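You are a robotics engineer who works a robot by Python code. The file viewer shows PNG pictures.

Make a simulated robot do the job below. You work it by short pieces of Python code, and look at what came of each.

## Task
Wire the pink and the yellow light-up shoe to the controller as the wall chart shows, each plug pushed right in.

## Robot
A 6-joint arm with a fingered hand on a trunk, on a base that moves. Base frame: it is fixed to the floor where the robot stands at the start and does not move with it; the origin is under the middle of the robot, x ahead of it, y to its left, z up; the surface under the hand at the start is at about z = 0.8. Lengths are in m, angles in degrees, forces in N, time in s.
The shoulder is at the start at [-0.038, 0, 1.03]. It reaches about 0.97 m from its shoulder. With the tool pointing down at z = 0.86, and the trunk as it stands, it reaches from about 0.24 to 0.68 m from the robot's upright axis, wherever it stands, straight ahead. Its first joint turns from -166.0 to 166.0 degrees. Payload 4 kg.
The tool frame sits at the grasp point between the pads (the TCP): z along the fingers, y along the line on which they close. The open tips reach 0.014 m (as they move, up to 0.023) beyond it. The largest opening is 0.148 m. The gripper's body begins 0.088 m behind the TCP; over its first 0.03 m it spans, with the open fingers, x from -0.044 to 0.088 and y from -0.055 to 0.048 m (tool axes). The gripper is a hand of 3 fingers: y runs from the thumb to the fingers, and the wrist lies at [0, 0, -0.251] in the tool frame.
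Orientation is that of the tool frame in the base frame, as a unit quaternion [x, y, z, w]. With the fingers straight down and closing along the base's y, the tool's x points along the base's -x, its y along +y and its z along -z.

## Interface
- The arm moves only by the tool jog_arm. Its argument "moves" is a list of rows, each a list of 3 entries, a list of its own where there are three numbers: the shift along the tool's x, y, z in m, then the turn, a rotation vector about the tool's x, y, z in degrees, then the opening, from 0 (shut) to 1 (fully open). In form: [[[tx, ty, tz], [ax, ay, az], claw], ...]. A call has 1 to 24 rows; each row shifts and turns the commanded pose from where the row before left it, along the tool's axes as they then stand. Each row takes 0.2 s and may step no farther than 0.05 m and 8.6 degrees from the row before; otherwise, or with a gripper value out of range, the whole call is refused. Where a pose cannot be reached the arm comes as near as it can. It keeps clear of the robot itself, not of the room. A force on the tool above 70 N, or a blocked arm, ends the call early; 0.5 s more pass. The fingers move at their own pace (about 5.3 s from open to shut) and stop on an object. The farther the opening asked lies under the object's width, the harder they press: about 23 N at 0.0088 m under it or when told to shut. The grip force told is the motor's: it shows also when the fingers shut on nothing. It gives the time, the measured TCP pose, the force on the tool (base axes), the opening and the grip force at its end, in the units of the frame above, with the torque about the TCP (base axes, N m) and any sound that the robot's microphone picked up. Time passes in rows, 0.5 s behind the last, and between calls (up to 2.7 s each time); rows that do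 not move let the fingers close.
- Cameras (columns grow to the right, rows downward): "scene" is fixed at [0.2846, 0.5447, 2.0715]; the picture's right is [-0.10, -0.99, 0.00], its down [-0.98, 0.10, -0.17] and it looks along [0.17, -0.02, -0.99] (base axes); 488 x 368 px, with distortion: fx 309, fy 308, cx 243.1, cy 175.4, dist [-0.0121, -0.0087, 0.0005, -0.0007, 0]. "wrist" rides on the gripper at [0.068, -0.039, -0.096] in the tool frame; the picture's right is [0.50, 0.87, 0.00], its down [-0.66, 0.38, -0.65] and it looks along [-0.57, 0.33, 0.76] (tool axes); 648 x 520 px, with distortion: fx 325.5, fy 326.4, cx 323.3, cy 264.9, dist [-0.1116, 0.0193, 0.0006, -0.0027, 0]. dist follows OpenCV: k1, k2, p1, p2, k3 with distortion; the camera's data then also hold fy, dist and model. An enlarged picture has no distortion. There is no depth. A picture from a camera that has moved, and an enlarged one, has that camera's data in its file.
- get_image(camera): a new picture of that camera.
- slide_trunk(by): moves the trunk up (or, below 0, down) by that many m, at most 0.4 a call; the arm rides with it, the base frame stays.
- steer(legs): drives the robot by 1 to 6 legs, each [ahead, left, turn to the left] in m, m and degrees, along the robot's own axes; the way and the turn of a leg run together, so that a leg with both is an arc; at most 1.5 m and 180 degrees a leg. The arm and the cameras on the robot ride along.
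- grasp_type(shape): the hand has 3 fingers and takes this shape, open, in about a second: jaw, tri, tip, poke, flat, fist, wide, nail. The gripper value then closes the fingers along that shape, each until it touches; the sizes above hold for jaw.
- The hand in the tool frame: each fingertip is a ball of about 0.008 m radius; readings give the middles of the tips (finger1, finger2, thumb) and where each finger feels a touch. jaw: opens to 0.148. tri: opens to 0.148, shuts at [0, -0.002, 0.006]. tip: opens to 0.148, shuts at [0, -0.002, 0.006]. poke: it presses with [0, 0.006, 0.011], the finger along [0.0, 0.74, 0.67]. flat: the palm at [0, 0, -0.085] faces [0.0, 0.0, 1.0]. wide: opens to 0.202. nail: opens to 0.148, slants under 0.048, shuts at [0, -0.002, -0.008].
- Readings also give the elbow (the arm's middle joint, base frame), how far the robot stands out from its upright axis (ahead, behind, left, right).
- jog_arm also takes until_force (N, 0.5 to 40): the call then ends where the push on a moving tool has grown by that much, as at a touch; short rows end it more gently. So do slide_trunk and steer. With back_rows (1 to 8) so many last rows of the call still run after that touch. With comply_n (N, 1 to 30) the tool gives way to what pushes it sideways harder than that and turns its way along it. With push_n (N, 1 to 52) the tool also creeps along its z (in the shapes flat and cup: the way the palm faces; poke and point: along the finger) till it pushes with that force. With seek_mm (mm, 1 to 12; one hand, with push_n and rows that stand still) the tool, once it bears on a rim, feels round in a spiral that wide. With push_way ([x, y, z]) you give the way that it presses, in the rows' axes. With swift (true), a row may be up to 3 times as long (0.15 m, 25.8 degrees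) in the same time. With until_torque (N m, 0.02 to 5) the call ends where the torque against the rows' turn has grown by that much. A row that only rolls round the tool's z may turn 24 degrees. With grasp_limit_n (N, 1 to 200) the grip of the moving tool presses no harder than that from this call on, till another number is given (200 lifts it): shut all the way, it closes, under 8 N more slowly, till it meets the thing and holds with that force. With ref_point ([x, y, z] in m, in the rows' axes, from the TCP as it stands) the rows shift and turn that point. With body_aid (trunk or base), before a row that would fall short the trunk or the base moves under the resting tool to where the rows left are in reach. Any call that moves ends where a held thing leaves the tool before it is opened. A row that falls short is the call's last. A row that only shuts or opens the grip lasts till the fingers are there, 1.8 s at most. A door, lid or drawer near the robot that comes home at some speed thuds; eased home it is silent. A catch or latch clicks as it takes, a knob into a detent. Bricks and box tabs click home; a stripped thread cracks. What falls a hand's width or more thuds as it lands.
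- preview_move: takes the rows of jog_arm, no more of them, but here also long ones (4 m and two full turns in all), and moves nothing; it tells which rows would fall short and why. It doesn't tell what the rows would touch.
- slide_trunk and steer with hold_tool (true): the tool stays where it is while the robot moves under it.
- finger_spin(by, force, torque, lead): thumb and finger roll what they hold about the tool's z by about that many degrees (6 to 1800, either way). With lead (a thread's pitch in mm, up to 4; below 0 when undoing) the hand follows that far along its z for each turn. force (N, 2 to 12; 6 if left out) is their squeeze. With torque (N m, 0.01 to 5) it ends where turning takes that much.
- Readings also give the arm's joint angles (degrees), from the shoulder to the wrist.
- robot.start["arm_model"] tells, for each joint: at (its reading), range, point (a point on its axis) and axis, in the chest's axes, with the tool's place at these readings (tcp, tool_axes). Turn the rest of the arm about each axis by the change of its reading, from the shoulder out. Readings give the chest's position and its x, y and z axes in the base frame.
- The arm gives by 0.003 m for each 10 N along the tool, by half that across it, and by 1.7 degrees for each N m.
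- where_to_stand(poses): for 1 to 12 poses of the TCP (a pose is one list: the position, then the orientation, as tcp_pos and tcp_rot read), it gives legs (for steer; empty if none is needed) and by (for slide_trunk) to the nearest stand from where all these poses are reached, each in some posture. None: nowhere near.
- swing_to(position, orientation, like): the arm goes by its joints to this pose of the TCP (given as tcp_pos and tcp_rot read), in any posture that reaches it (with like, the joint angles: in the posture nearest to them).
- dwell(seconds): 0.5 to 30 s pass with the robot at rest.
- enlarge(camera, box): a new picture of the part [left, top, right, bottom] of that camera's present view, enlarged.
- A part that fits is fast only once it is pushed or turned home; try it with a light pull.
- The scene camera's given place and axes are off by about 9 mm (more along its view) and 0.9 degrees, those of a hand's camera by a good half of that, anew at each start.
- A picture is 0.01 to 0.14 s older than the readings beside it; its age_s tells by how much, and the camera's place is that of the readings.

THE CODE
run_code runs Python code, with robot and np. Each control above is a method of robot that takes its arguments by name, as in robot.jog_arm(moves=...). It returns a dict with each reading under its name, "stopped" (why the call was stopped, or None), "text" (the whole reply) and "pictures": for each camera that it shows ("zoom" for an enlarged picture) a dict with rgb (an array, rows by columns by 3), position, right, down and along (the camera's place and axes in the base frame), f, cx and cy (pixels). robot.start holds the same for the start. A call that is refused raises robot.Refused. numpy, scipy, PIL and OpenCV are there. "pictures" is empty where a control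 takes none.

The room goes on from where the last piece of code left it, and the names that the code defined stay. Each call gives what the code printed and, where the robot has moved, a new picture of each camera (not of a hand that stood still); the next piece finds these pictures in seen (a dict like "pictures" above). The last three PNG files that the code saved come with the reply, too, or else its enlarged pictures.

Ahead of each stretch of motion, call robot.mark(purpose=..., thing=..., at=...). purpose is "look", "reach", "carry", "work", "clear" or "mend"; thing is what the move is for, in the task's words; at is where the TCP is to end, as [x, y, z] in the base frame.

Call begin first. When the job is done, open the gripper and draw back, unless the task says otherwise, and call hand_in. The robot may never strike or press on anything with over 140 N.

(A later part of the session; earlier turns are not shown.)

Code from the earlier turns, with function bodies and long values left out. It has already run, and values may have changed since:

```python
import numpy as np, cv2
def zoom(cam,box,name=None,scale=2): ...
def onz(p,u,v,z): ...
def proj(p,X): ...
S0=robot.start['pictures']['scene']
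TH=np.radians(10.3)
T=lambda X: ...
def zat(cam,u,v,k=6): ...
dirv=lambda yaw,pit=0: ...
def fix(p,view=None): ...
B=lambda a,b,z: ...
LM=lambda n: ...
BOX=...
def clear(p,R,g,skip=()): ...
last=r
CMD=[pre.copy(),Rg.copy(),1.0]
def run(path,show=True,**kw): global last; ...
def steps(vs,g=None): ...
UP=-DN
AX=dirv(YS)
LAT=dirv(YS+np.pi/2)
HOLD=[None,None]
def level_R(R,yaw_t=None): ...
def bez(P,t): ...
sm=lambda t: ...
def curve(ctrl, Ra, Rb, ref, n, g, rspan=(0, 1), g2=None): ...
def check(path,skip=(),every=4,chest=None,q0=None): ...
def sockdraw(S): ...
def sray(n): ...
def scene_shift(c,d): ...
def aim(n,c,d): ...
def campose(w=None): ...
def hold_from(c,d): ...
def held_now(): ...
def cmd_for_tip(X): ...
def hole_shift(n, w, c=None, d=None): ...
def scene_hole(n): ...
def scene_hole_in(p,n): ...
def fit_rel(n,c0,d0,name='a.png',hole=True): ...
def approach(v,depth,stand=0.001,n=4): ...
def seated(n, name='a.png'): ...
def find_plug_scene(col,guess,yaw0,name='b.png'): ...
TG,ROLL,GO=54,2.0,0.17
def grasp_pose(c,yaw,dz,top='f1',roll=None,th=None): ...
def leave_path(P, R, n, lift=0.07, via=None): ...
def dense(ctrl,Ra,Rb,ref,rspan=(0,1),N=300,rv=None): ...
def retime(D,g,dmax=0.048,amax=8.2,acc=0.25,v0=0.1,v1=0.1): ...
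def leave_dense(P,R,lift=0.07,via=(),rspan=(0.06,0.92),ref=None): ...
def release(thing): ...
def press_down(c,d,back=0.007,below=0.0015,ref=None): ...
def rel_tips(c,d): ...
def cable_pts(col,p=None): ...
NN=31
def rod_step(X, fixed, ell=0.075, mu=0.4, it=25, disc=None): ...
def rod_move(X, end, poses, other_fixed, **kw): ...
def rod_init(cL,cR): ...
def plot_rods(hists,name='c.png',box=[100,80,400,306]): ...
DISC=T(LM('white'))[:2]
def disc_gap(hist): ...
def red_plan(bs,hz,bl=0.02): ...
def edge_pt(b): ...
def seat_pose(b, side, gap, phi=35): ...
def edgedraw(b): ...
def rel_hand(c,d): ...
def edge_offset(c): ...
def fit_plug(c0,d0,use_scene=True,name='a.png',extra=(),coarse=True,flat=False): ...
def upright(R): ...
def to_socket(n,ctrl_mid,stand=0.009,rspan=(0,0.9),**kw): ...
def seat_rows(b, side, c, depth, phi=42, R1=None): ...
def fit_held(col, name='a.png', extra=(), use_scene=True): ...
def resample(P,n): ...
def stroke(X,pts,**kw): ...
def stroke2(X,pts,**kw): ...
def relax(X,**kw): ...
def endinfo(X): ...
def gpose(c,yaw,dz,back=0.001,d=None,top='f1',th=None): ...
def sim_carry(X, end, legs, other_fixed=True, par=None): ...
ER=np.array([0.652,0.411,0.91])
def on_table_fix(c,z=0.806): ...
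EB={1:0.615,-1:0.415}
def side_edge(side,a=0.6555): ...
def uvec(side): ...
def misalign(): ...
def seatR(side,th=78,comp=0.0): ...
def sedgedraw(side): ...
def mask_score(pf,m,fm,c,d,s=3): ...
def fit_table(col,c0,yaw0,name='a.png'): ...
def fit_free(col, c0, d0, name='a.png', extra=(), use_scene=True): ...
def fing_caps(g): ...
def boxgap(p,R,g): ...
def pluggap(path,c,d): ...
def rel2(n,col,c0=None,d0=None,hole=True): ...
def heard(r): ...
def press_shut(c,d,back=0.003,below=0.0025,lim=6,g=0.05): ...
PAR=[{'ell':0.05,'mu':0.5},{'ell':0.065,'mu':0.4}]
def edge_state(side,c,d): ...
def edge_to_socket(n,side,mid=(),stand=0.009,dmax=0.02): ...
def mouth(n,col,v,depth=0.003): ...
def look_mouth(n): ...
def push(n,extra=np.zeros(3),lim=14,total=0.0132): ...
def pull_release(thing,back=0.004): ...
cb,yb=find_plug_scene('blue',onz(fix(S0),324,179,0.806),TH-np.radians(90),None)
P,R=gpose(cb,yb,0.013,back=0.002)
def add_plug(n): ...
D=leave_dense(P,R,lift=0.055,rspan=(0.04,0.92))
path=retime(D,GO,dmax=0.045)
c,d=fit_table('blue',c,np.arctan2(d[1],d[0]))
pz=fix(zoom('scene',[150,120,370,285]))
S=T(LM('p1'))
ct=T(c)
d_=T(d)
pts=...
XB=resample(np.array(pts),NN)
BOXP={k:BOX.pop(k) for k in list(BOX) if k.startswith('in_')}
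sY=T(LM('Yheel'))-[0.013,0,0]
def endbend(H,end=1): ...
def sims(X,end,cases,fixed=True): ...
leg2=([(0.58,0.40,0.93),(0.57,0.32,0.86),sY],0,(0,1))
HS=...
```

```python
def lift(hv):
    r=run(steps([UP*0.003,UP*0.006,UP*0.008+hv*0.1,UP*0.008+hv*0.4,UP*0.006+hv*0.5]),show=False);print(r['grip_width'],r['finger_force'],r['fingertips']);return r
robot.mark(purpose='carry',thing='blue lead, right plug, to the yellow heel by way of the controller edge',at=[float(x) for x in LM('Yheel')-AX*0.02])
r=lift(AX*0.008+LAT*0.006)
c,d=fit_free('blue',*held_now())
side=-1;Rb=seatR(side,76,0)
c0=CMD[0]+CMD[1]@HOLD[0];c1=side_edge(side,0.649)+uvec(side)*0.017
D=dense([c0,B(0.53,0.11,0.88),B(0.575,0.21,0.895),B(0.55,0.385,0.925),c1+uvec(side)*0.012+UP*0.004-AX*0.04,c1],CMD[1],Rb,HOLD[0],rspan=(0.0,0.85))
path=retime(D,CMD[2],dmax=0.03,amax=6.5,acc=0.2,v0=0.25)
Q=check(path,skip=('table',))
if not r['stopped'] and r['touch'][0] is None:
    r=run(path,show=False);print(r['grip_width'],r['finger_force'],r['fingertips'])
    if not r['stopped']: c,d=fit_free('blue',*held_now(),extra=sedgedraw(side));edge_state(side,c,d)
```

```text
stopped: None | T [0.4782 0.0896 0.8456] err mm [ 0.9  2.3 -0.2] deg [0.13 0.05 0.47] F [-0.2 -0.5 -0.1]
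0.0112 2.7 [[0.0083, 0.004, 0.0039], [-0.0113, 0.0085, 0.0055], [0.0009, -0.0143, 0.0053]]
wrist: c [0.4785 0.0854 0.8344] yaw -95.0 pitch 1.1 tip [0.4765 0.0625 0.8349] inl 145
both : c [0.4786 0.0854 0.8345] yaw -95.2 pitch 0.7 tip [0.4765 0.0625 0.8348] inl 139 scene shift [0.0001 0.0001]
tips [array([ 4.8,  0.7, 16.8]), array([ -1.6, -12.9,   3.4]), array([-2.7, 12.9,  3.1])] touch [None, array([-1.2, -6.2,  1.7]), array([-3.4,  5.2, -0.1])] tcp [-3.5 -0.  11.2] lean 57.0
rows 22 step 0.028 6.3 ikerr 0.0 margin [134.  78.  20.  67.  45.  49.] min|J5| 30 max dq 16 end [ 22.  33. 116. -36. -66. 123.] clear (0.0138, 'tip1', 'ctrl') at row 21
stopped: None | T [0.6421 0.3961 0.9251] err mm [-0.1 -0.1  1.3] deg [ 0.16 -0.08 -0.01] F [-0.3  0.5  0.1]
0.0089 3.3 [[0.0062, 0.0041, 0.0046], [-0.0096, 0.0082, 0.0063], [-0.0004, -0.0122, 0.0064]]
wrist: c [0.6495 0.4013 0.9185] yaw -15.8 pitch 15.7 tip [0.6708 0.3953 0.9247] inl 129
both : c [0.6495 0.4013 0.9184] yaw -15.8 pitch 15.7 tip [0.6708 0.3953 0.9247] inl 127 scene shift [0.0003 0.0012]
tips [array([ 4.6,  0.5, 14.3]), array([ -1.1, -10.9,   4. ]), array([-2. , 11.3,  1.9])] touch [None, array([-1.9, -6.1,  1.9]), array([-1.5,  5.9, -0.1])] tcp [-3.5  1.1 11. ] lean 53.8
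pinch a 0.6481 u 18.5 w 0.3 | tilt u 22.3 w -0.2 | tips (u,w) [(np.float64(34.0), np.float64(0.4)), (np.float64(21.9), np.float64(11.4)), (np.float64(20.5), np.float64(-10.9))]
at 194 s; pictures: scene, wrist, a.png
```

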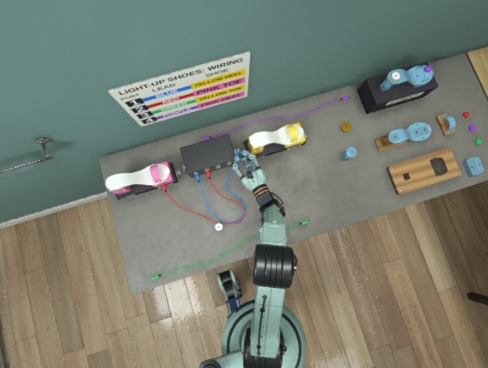

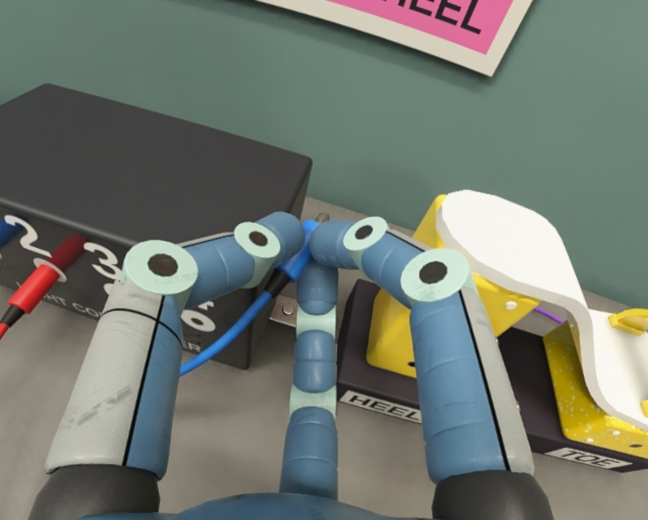

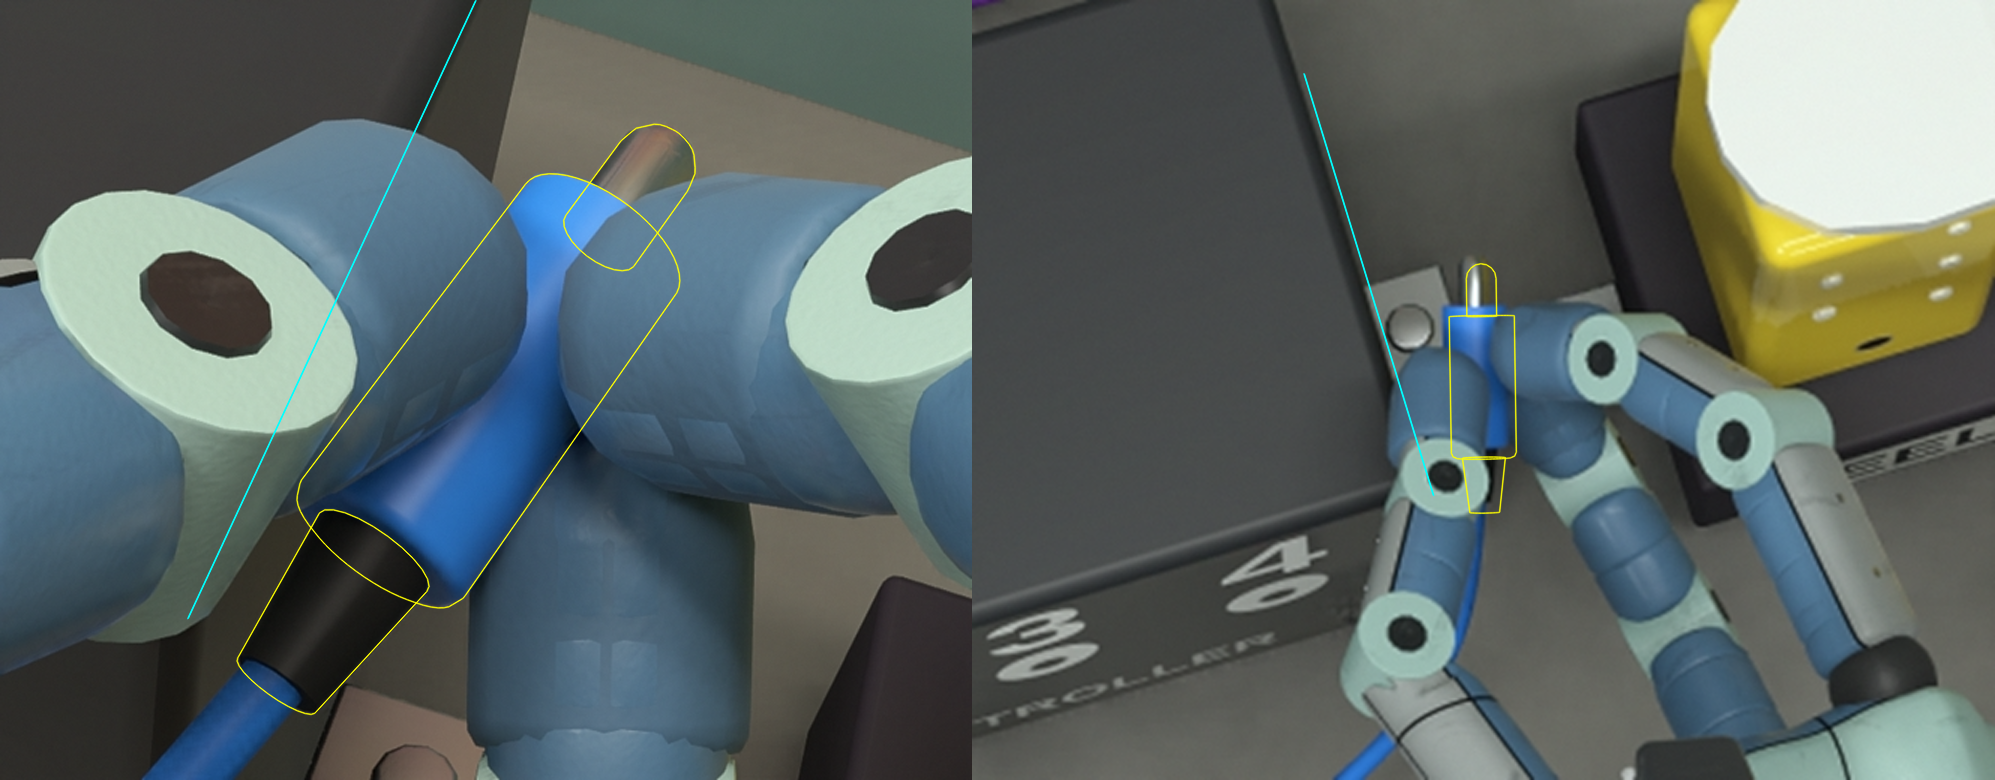

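```python
def disc_now(guess=None):
    global DISC
    p=zat('scene',*proj(fix(S0),B(*(DISC if guess is None else guess),0.807)),k=10);im=p['rgb'].astype(int);m=((im.min(2)>205)&(im.max(2)-im.min(2)<22)).astype(np.uint8)
    cs,_=cv2.findContours(m,cv2.RETR_EXTERNAL,cv2.CHAIN_APPROX_NONE)
    if not cs: print('disc hidden');return
    k=max(cs,key=cv2.contourArea);(x,y),rr=cv2.minEnclosingCircle(k);X=T(onz(fix(p),x,y,0.8071));ok=cv2.contourArea(k)/(np.pi*rr*rr)
    print('disc',X,'r px %.1f fill %.2f'%(rr,ok),'moved mm %.1f'%(1000*np.linalg.norm(X[:2]-T(LM('white'))[:2])))
    if ok>0.5 and 30<rr<45: DISC=X[:2]
disc_now()
_=zoom('scene',[150,140,310,260],'a.png')
```

```text
disc [0.4088 0.5591 0.8071] r px 37.0 fill 0.93 moved mm 22.0
at 194 s; pictures: a.png
```

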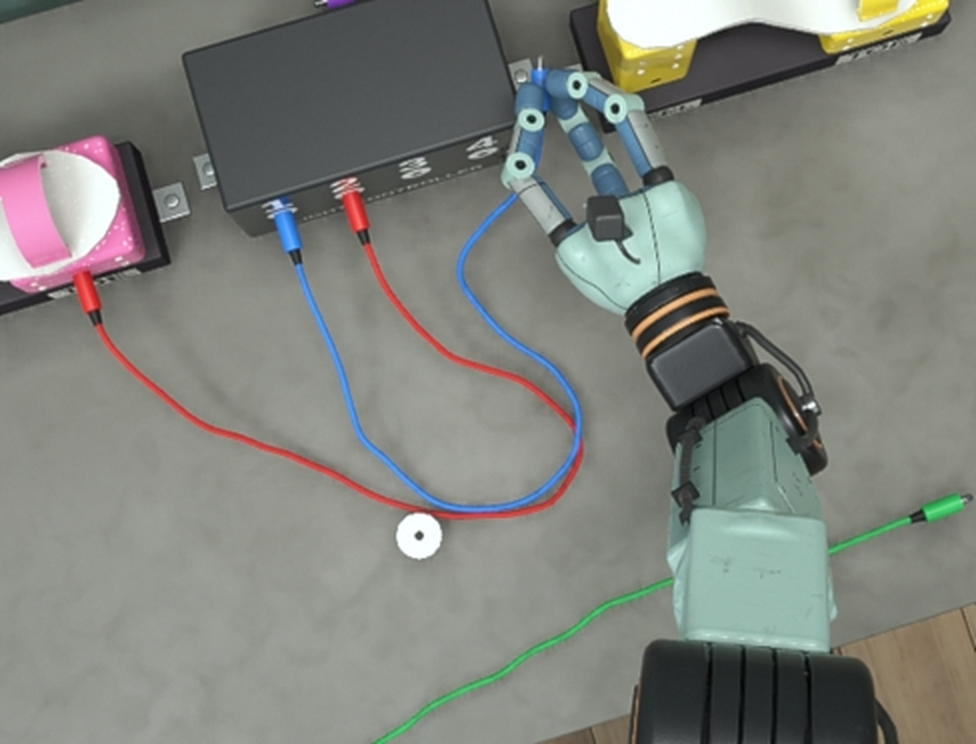

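```python
EB[-1]=0.4155
def seat(side,col,c,d,w0=-0.0004):
    u=uvec(side);wv=(side*LAT-UP)/np.sqrt(2);q,m=edge_state(side,c,d);x=(q-c)@d
    v=side_edge(side,0.6505+x)+u*0.0052+wv*w0-q;vu=u*(v@u);vh=v-vu
    r=run(steps([vh*a+vu*b for a,b in zip([.35,.4,.2,.05,0],[.14,.26,.27,.21,.12])]),show=False)
    hs=(m-q)@u;x=0.0052+hs+0.0003
    r=run(steps([-u*x*w for w in (.04,.12,.2,.22,.2,.14,.08)]+[u*0]),show=False,grasp_limit_n=1.5);print(r['grip_width'],r['finger_force'],r['fingertips'])
    c,d=fit_free(col,side_edge(side,0.6515)+u*0.005,AX,extra=sedgedraw(side));edge_state(side,c,d);return c,d
c,d=seat(side,'blue',c,d,0.0)
```

```text
pinch a 0.6481 u 18.8 w 0.7 | tilt u 22.3 w -0.2 | tips (u,w) [(np.float64(34.4), np.float64(0.8)), (np.float64(22.3), np.float64(11.8)), (np.float64(20.9), np.float64(-10.5))]
stopped: None | T [0.6445 0.405  0.9154] err mm [ 1.5 -1.3  0.8] deg [ 0.08 -0.16 -0.11] F [-0.2 -1.2  2.4]
stopped: None | T [0.6437 0.4119 0.911 ] err mm [ 0.7 -0.2  2.2] deg [ 0.26 -0.21 -0.12] F [-1.4 -2.9  2.9]
0.01 1.0 [[0.0116, 0.0066, 0.0064], [-0.0105, 0.008, 0.0058], [-0.0001, -0.0118, 0.0063]]
wrist: c [0.6527 0.4114 0.9098] yaw 0.7 pitch -0.2 tip [0.6757 0.4117 0.9098] inl 129
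both : c [0.6528 0.4114 0.9098] yaw 0.7 pitch -0.1 tip [0.6758 0.4117 0.9097] inl 126 scene shift [0.001  0.0002]
tips [array([ 0.4,  0.4, 12. ]), array([ -4.5, -11.9,  -5.8]), array([-4.2, 10.5, -6.8])] touch [array([-1. ,  0.7,  5.6]), array([-4. , -5.5, -6.1]), array([-4.8,  4.8, -2.7])] tcp [-8.9  0.3  0.5] lean 76.7
pinch a 0.6484 u 6.2 w -0.3 | tilt u -0.4 w -0.3 | tips (u,w) [(np.float64(18.2), np.float64(-0.3)), (np.float64(-0.1), np.float64(11.3)), (np.float64(-0.2), np.float64(-11.0))]
at 197 s; pictures: scene, wrist, a.png
```

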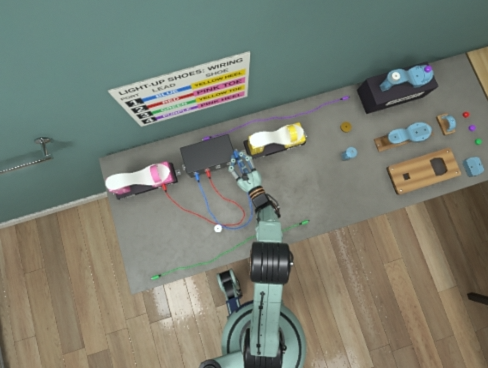

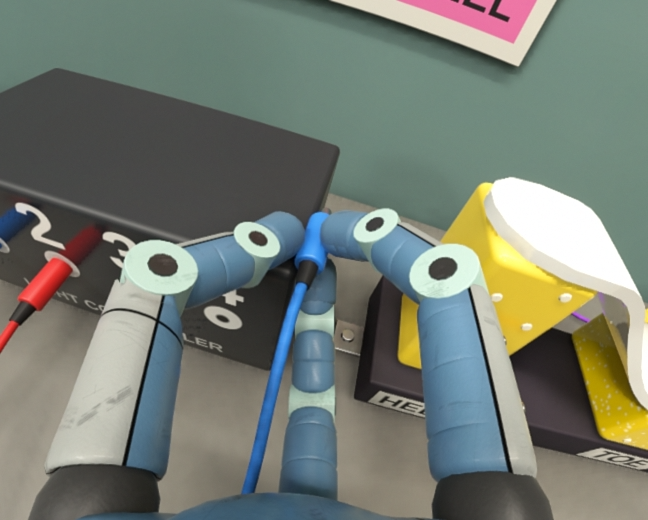

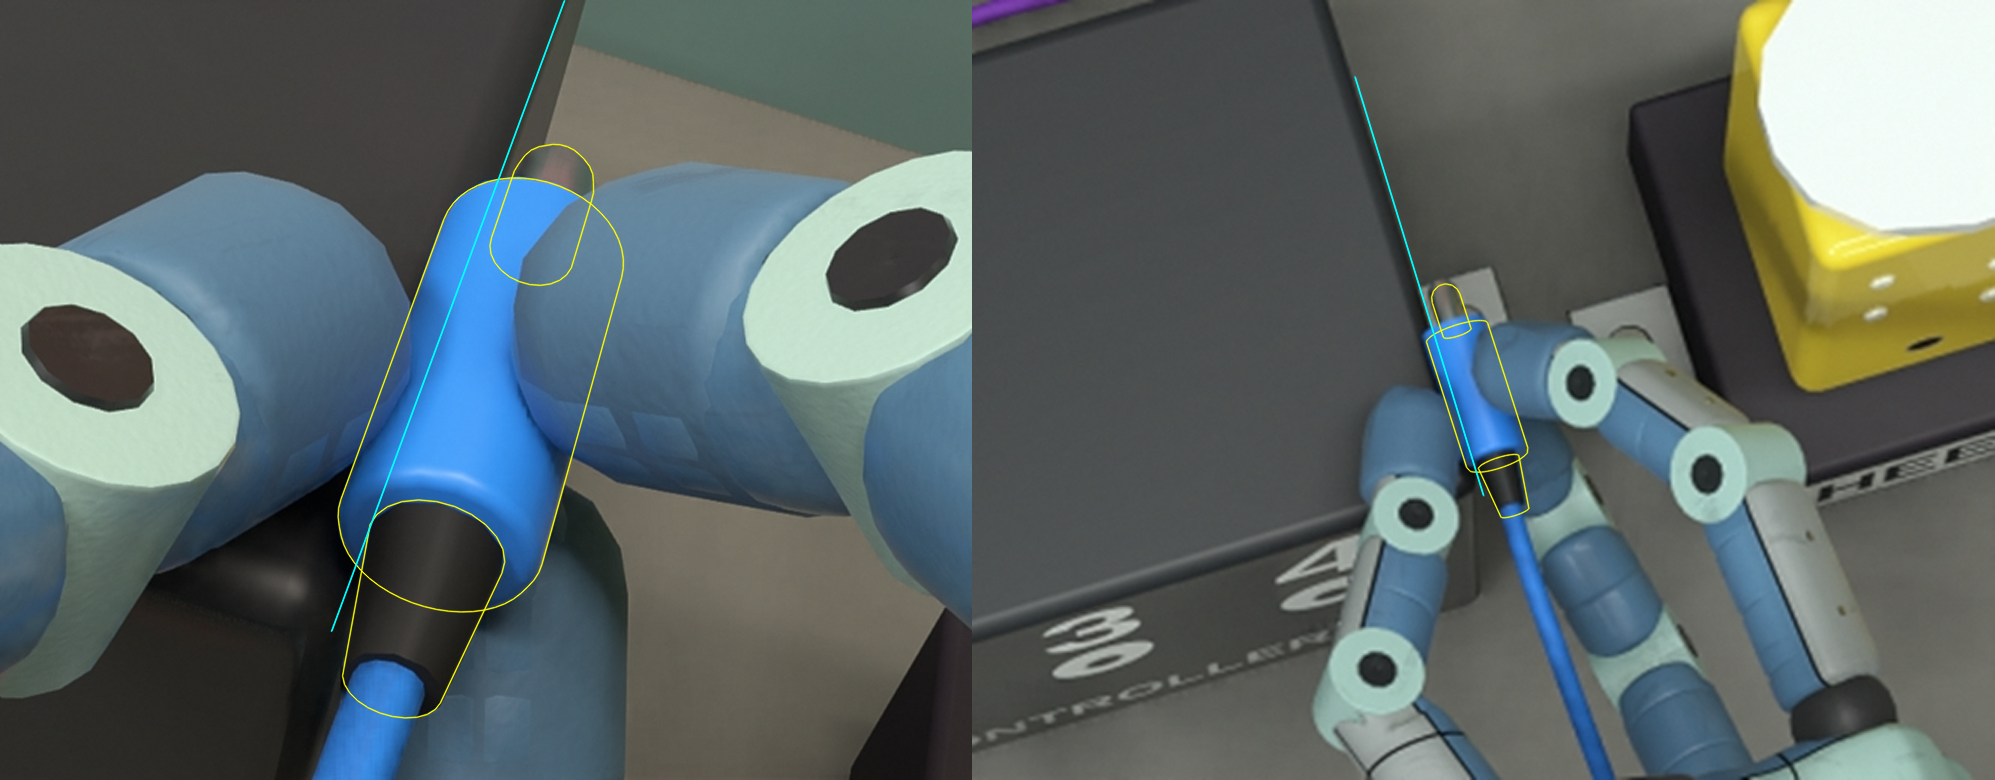

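```python
disc_now()
pz=zoom('scene',[150,140,310,260],'a.png')
```

```text
disc [0.4035 0.5639 0.8071] r px 37.0 fill 0.94 moved mm 29.1
at 197 s; pictures: a.png
```

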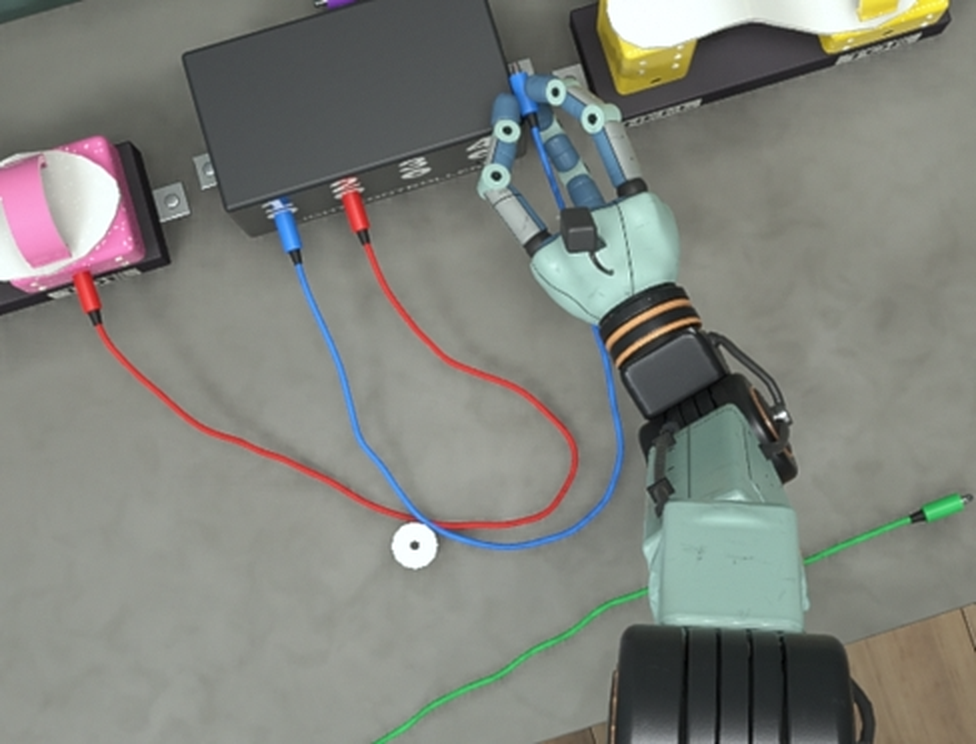

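```python
PAR=[{'ell':0.07,'mu':0.08},{'ell':0.07,'mu':0.25}]
pf_=fix(pz);S=T(LM('p1'));ct=T(c);d_=T(d)
pts=[S+[0.0097,0,0],S-[0.0357,0,0]]+[T(onz(pf_,u/2,v/2,z)) for u,v,z in [(320,315,.846),(342,370,.828),(360,436,.81),(395,485,.806),(430,524,.806),(490,546,.802),(560,537,.802),(608,497,.802),(620,440,.805),(608,370,.825),(597,325,.845),(572,255,.88),(556,200,.90)]]+[ct-d_*0.0227,ct+d_*0.0227]
XB=resample(np.array(pts),NN);XB[:3]=[S+[0.0097,0,0],S-[0.013,0,0],S-[0.0357,0,0]]
sY0=sY-[0.019,0,0]
cases={'direct':[([(0.648,0.394,0.927),(0.578,0.40,0.92),(0.594,0.32,0.863),sY0],0,(0,1))],
 'tight':[([(0.65,0.39,0.935),(0.605,0.38,0.94),(0.612,0.32,0.93),(0.617,0.32,0.88),sY0],0,(0,1))],
 'wide':[([(0.65,0.39,0.95),(0.605,0.38,0.98),(0.605,0.25,0.97),(0.617,0.27,0.86),sY0],0,(0,1))]}
HS=sims(XB,1,cases)
for k,H_ in HS.items(): print(k,np.minimum(disc_gap(H_),99))
plot_rods([(HS['tight',0][::4],(255,255,0)),(HS['tight',1][::4],(0,255,255))],box=[160,120,360,270])
```

```text
length 0.695
direct 0 disc 1 bend [15, 36, 36, 36, 35, 34, 33, 31, 29, 28, 26, 24, 23]
direct 1 disc 1 bend [15, 36, 37, 37, 37, 36, 34, 32, 31, 29, 26, 24, 23]
tight 0 disc 1 bend [15, 36, 37, 38, 38, 37, 36, 35, 33, 31, 29, 26, 23]
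tight 1 disc 1 bend [15, 35, 36, 37, 38, 38, 37, 36, 34, 32, 29, 26, 23]
wide 0 disc 1 bend [15, 37, 39, 40, 40, 40, 40, 38, 36, 33, 28, 25, 23]
wide 1 disc 1 bend [15, 36, 38, 39, 40, 40, 40, 39, 37, 34, 29, 25, 24]
('direct', 0) [1 5 5 5 4 3 3 2 2 2 2 2 4]
('direct', 1) [1 5 5 5 5 5 5 5 5 5 5 5 5]
('tight', 0) [1 5 5 5 6 6 6 6 7 7 7 7 8]
('tight', 1) [1 5 5 5 5 5 5 5 5 5 5 5 5]
('wide', 0) [ 1  6  7  8 12 16 20 22 24 25 25 25 25]
('wide', 1) [ 1  5  5  6  7  8 10 10 11 11 12 12 12]
at 197 s; pictures: c.png
```

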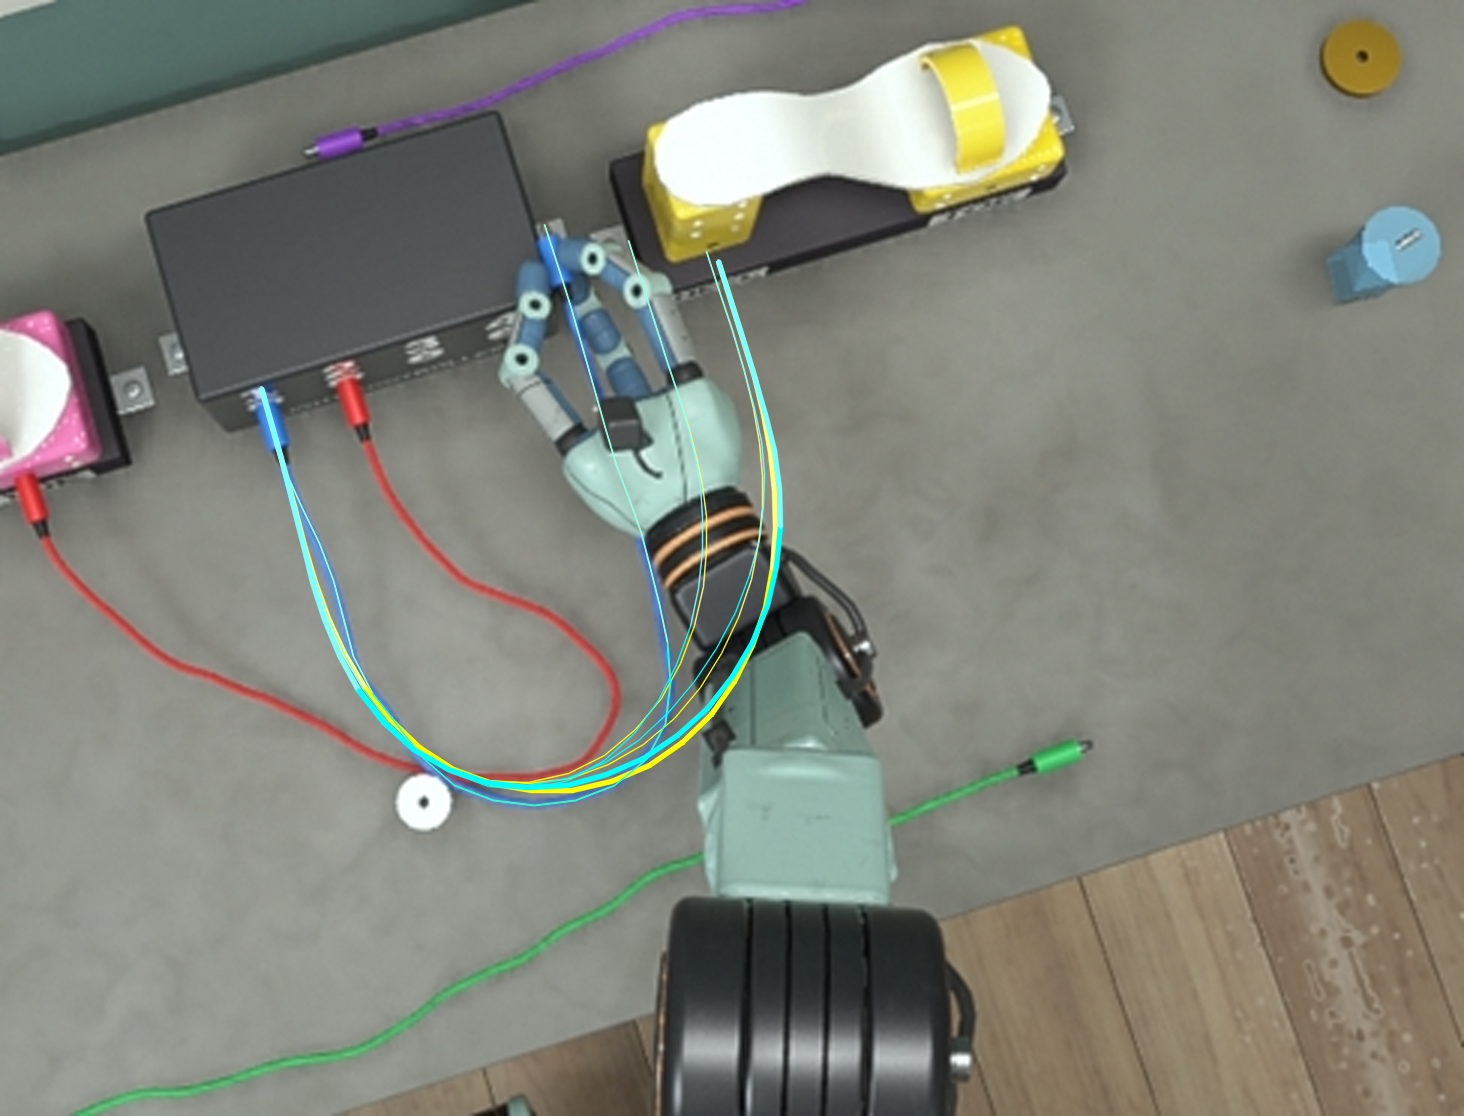

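```python
def pin_clear(path):
    o=[]
    for p,R,g in path:
        best=(9,'')
        for x,rad in ((0.021,0.003),(0.009,0.007)):
            X=T(p+R@(HOLD[0]+HOLD[1]*x))
            for k,(lo,hi) in BOX.items():
                dd=np.maximum(np.array(lo)-X,X-np.array(hi));dd=(np.linalg.norm(np.maximum(dd,0)) if dd.max()>0 else dd.max())-rad
                best=min(best,(dd,k))
        o.append(int(best[0]*1000))
    return o
def edge_path(n,side,ctrl,stand=0.009,dmax=0.02,rspan=(0.1,0.95)):
    u=uvec(side);Rb=upright(CMD[1]);c0=CMD[0]+CMD[1]@HOLD[0];c1=LM(n)-AX*(0.023+stand)+UP*0.0005
    D=dense([c0+u*0.0008,c0+u*0.028-AX*0.003]+[B(*x) for x in ctrl]+[c1],CMD[1],Rb,HOLD[0],rspan=rspan)
    path=steps([u*0.0003,u*0.0005],g=0.0)+retime(D,0.0,dmax=dmax,amax=6.5,acc=0.25,v0=0.15);check(path[3:]);print('pin',pin_clear(path));return path
path=edge_path('Yheel',side,[(0.595,0.39,0.955),(0.603,0.30,0.94),(0.610,0.305,0.865)])
if min(pin_clear(path)[3:])>4:
    r=run(path,show=False,grasp_limit_n=7);print(r['grip_width'],r['finger_force'],r['fingertips'])
    if not r['stopped']: v,c,d=rel2('Yheel','blue')
    disc_now()
```

```text
rows 13 step 0.018 6.1 ikerr 0.0 margin [135.  78.  25. 125.  47.  50.] min|J5| 65 max dq 7 end [ 27.  40. 118. -30. -68.  70.] clear (0.0034, 'tip1', 'ctrl') at row 0
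pin [-1, -1, 1, 8, 18, 30, 20, 12, 13, 15, 15, 13, 10, 8, 5, 5]
stopped: None | T [0.6105 0.321  0.8547] err mm [ 0.6 -0.4 -1. ] deg [ 0.27 -0.32  0.14] F [ 0.5 -0.3 -0.4]
0.0088 5.1 [[0.0103, 0.0059, 0.005], [-0.0105, 0.008, 0.0058], [-0.0001, -0.0118, 0.0063]]
wrist: c [0.6214 0.3226 0.8554] yaw 0.6 pitch -0.9 tip [0.6444 0.3228 0.8551] inl 103
tips [array([-1.5,  0.6, 12. ]), array([ -4.4, -11.7,  -4.7]), array([-3.9, 10.7, -5.7])] touch [array([-2.6,  0.7,  5.6]), array([-4. , -5.5, -2.1]), array([-4.6,  6.4, -2.8])] tcp [-8.9  0.5  1.5] lean 78.0
whole [0.9 0.6 1.1] socket-tip mm [ 7.4 -1.   0.7] yaw 0.4 pitch -0.9
disc [0.4034 0.564  0.8071] r px 37.3 fill 0.94 moved mm 29.3
at 201 s; pictures: scene, wrist, a.png
```

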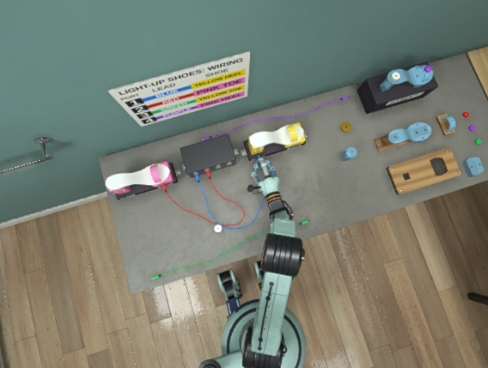

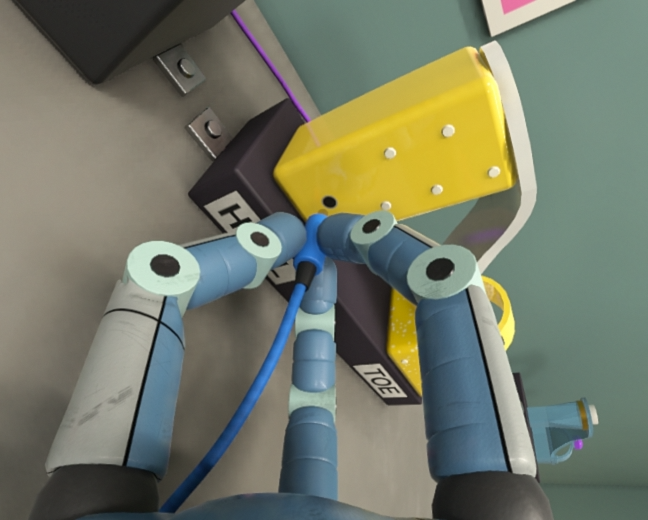

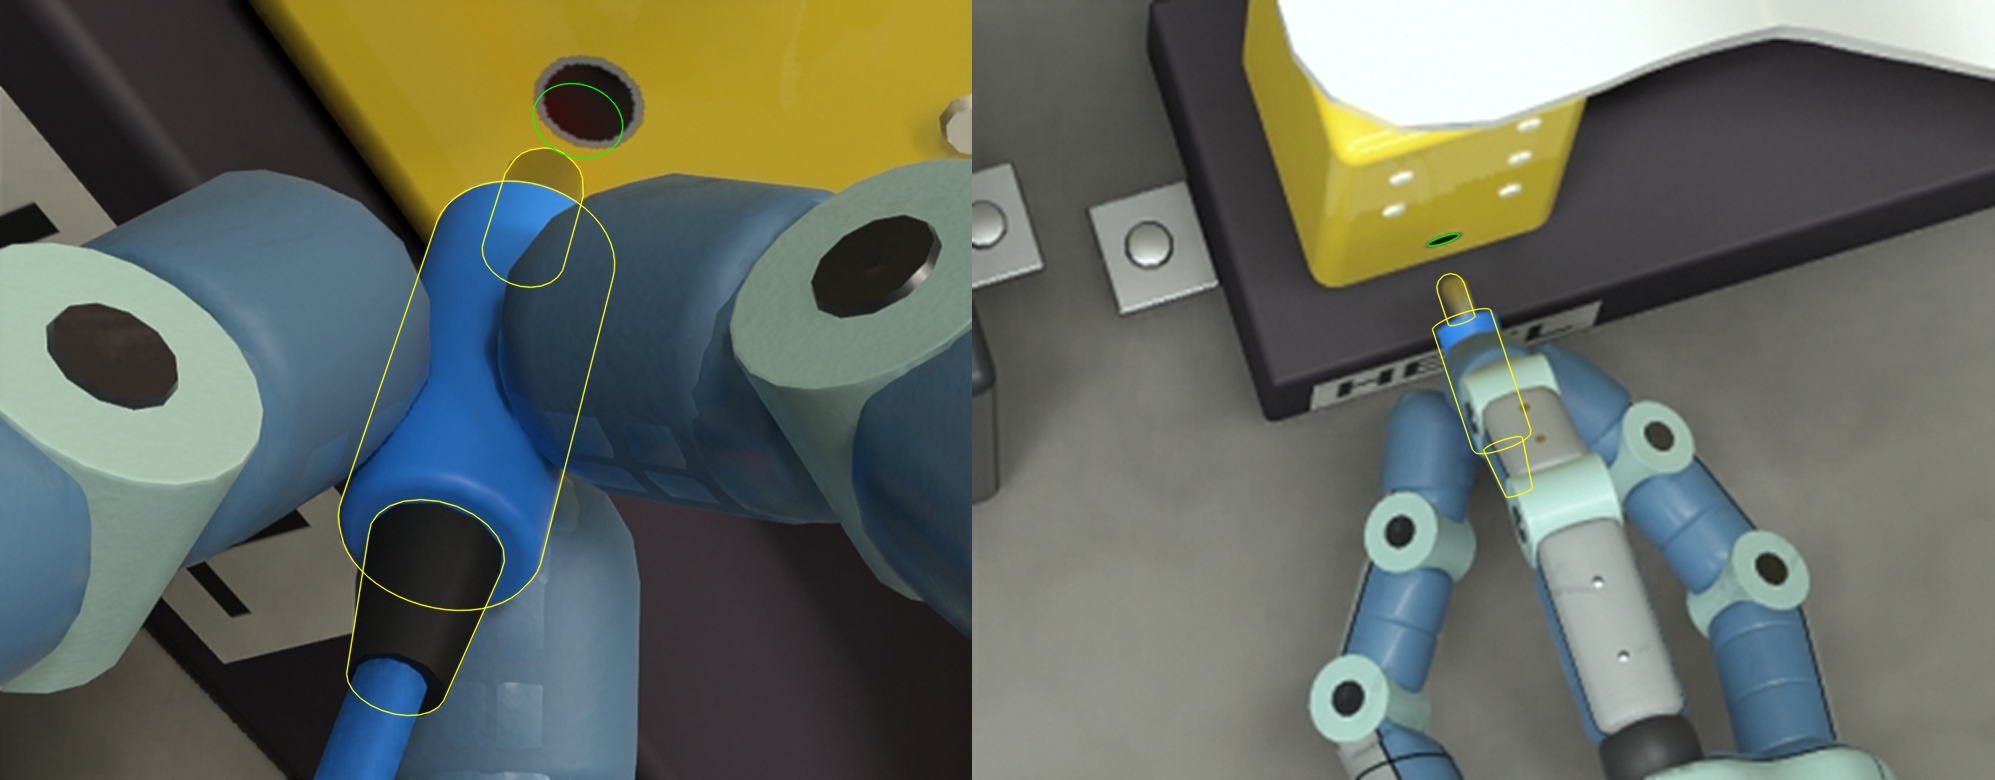

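```python
mouth('the yellow heel','blue',v);look_mouth('Yheel')
```

```text
stopped: None | T [0.6223 0.3199 0.8566] err mm [ 1.9 -0.8  0.6] deg [0.28 0.12 0.  ] F [-2.3 -0.4 -0.1]
0.01 5.2 [[0.0103, 0.0059, 0.005], [-0.0105, 0.008, 0.0058], [-0.0006, -0.0118, 0.0047]]
at 203 s; pictures: scene, wrist, a.png
```

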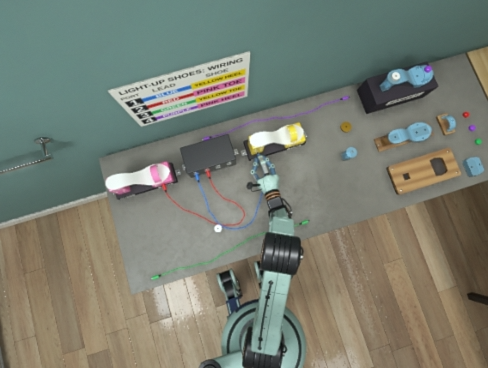

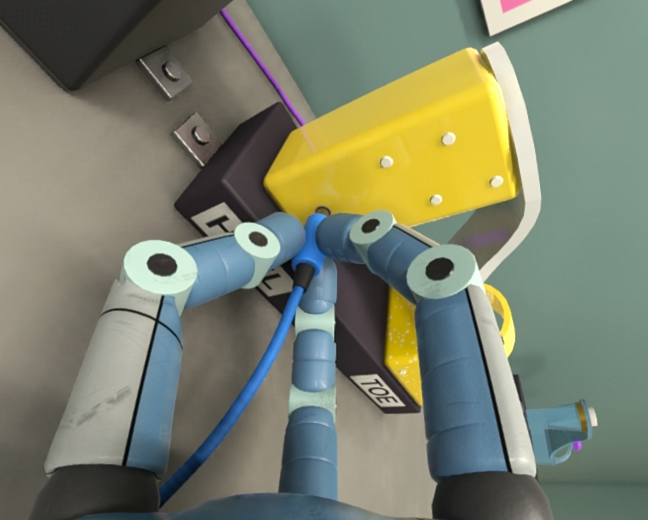

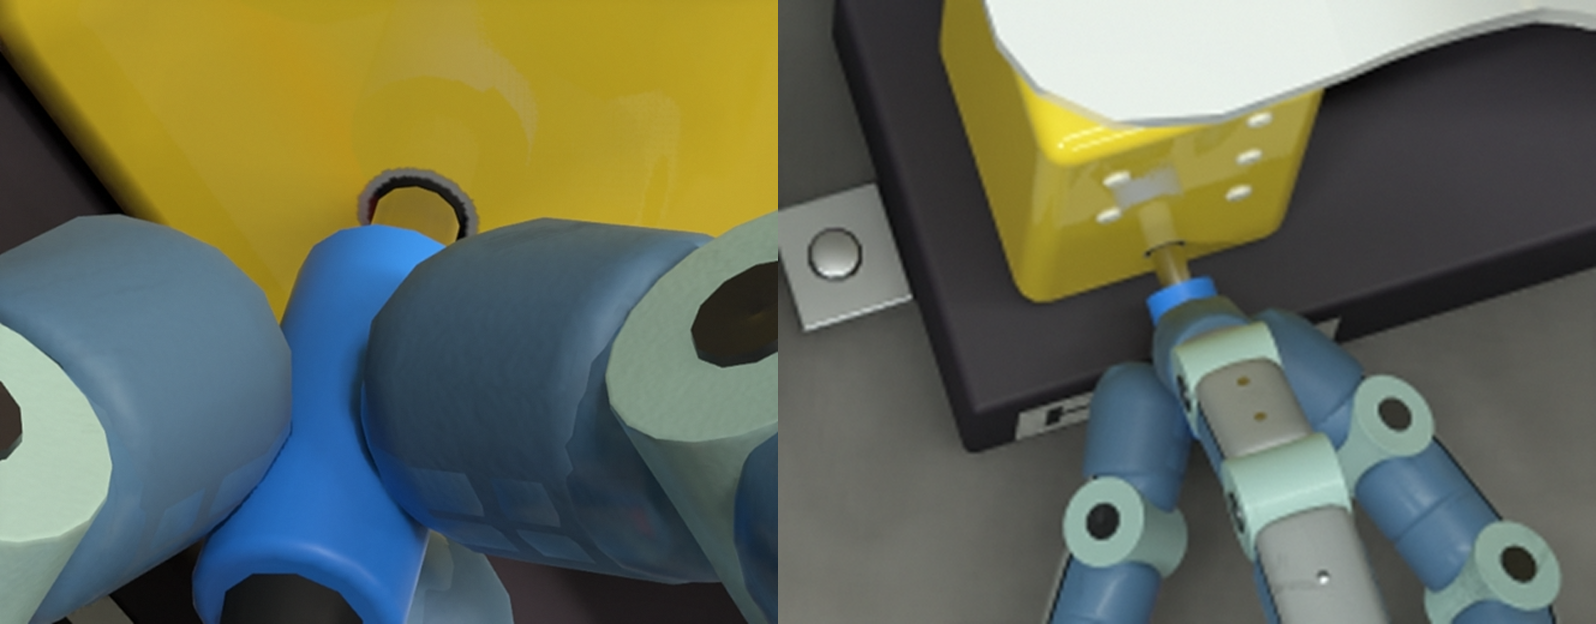

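```python
push('Yheel',LAT*0.0002,total=0.0125)
if heard(last): pull_release('blue plug in the yellow heel',0.004)
disc_now()
cgR,ygR=find_plug_scene('green',LM('greenR'),TH-np.radians(90),None);cgL,ygL=find_plug_scene('green',LM('greenL'),TH+np.radians(90),None)
_=zoom('scene',[100,80,400,306],'b.png')
```

```text
stopped: None | T [0.6302 0.3217 0.8559] err mm [-2.7  0.8 -0.1] deg [0.21 0.13 0.09] F [-10.1   0.8   2.6]
0.0101 14.1 [[0.0083, 0.0044, 0.0039], [-0.0074, 0.008, 0.0047], [-0.0002, -0.0108, 0.0054]] ['heard: snap'] [array([0.636 , 0.3209, 0.8597]), array([0.6339, 0.3156, 0.8526]), array([0.6329, 0.3264, 0.8523])]
stopped: None | T [0.6294 0.3231 0.8559] err mm [ 3.   2.2 -0.1] deg [ 0.13 -0.09 -0.1 ] F [ 2.8 -0.8  2.5]
pull 1.8 []
stopped: None | T [0.6248 0.3219 0.8548] err mm [ 1.9  1.  -1.2] deg [-0.05  0.21  0.17] F [-0.1 -0.6 -0.5]
0.0238 0.1 [] []
disc [0.4034 0.564  0.8071] r px 37.3 fill 0.94 moved mm 29.3
green [0.3244 0.2183 0.8063] -87.0 0.0253 0.0059 0.35
green [0.292  0.8524 0.8063] 93.0 0.0251 0.0059 0.37
at 209 s; pictures: scene, wrist, a.png, b.png
```

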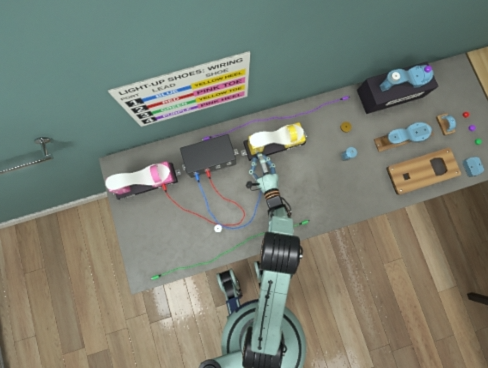

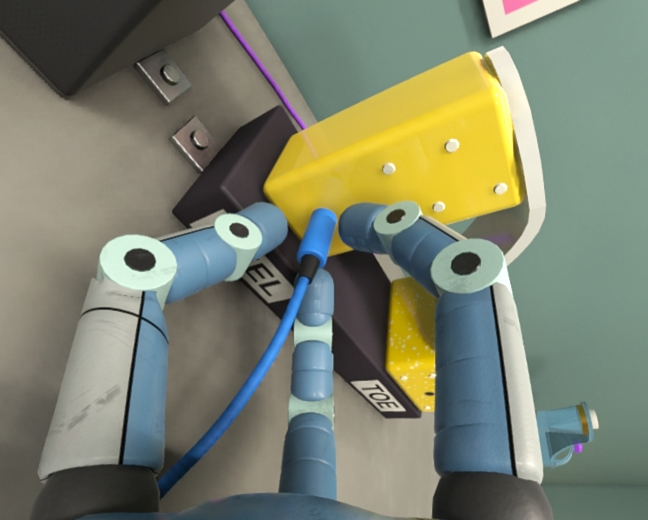

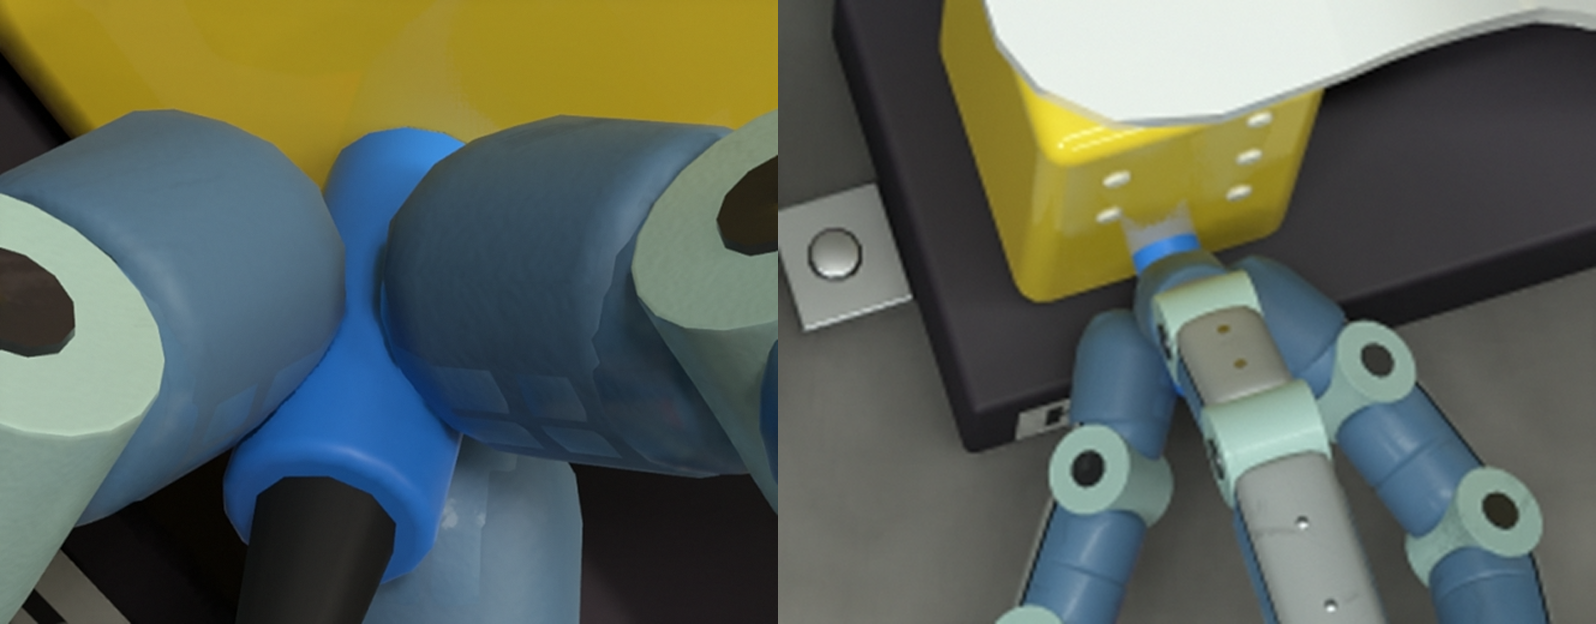

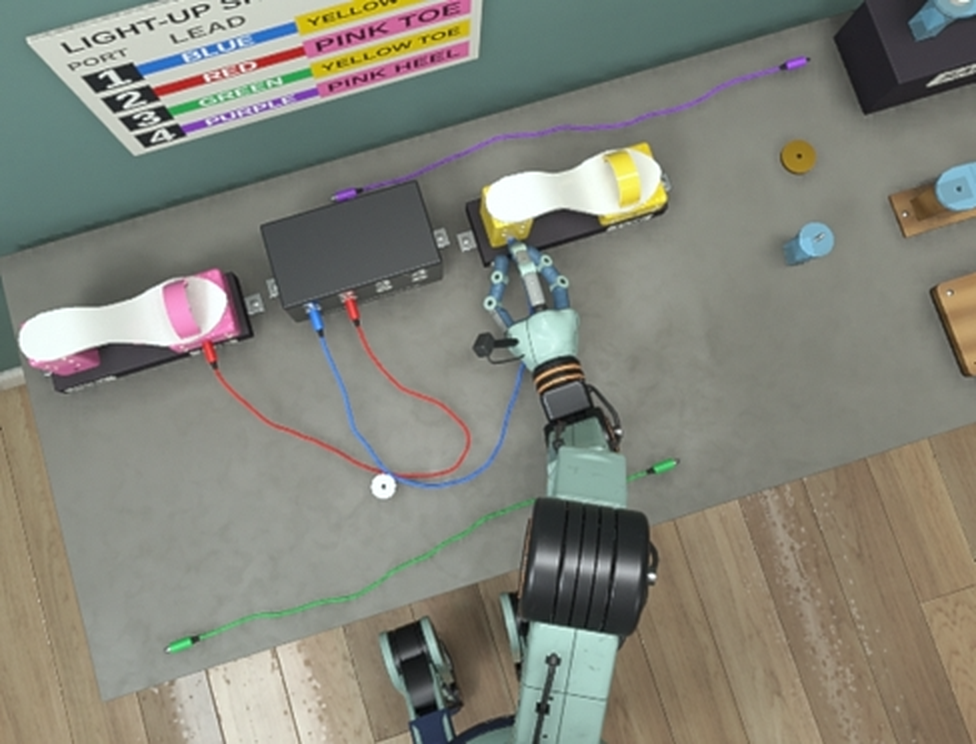

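```python
add_plug('Yheel')
gp=cable_pts('green',S0) if False else cable_pts('green')
gp=gp[(gp[:,0]>0.26)&(gp[:,0]<0.36)]
bs=np.arange(0.81,0.25,-0.03);mid=[(np.median(gp[np.abs(gp[:,1]-b)<0.006,0]) if (np.abs(gp[:,1]-b)<0.006).sum()>2 else 0.32,b,0.802) for b in bs]
XG=resample(np.array([T(cgL+dirv(ygL)*0.0227),T(cgL-dirv(ygL)*0.0227)]+mid+[T(cgR-dirv(ygR)*0.0227),T(cgR+dirv(ygR)*0.0227)]),NN)
sT=T(LM('Ytoe'))-[0.013,0,0]
leg2=([(0.60,0.39,0.95),(0.58,0.2,0.94),(0.57,0.16,0.86),sT],0,(0,1))
HS=sims(XG,1,{'A':[([(0.34,0.21,0.88),(0.50,0.24,0.93),(0.57,0.39,0.94),ER],0,(0.03,0.8)),leg2],
 'B':[([(0.33,0.22,0.90),(0.55,0.39,0.95),ER],0,(0.03,0.85)),leg2],
 'direct':[([(0.30,0.2,0.9),(0.5,0.16,0.88),sT],0,(0.03,0.85))]},fixed=False)
for k,H_ in HS.items():
    d_=H_[-1][0]-H_[-1][2];print(k,np.minimum(disc_gap(H_),99),H_[-1][1].round(3),round(np.degrees(np.arctan2(d_[1],d_[0]))))
plot_rods([(HS['B',0][::6],(255,255,0)),(HS['B',1][::6],(0,255,255))],box=[130,120,360,293])
```

```text
length 0.705
A 0 disc -16 bend [7, 18, 24, 28, 31, 33, 36, 37, 38, 39, 38, 37, 35, 38, 40, 41, 42, 43, 43, 42, 42, 40, 39, 36, 33]
A 1 disc -16 bend [7, 17, 22, 26, 29, 33, 35, 37, 39, 40, 39, 37, 35, 38, 41, 43, 45, 47, 47, 48, 48, 47, 46, 44, 41]
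B 0 disc -14 bend [7, 19, 27, 31, 33, 34, 35, 36, 38, 39, 39, 38, 36, 39, 41, 42, 43, 43, 43, 43, 42, 41, 39, 36, 33]
B 1 disc -17 bend [7, 19, 29, 33, 34, 34, 35, 36, 37, 38, 39, 38, 37, 40, 43, 45, 46, 47, 48, 48, 48, 48, 47, 44, 41]
direct 0 disc 51 bend [7, 17, 23, 26, 28, 29, 30, 32, 33, 33, 33, 32, 30]
direct 1 disc 41 bend [7, 16, 22, 25, 27, 29, 32, 35, 37, 39, 40, 38, 36]
('A', 0) [ 66  70  70  70  68  64  59  53  45  36  28  17   1  -1  -8 -13 -16 -14 -12  -8  -5  -2   1   3   5] [0.343 0.681 0.806] 108
('A', 1) [ 66  68  69  68  66  62  57  50  42  32  24  11  -7  -8 -12 -16 -14 -14 -15 -16 -14 -11  -9  -7  -6] [0.344 0.693 0.806] 111
('B', 0) [ 66  67  68  69  71  73  69  57  41  23   8  -7 -10  -7  -3  -3  -5 -10 -14 -14 -11  -8  -5  -3  -1] [0.351 0.684 0.806] 107
('B', 1) [ 66  67  67  66  66  68  70  66  53  33  11 -10  -5  -4  -1   0  -1  -3  -7 -11 -14 -17 -14 -13 -12] [0.35  0.695 0.806] 110
('direct', 0) [66 71 75 76 76 74 71 67 64 60 56 54 51] [0.308 0.656 0.806] 105
('direct', 1) [66 70 73 73 72 70 66 62 57 53 48 45 41] [0.311 0.669 0.806] 106
at 209 s; pictures: c.png
```

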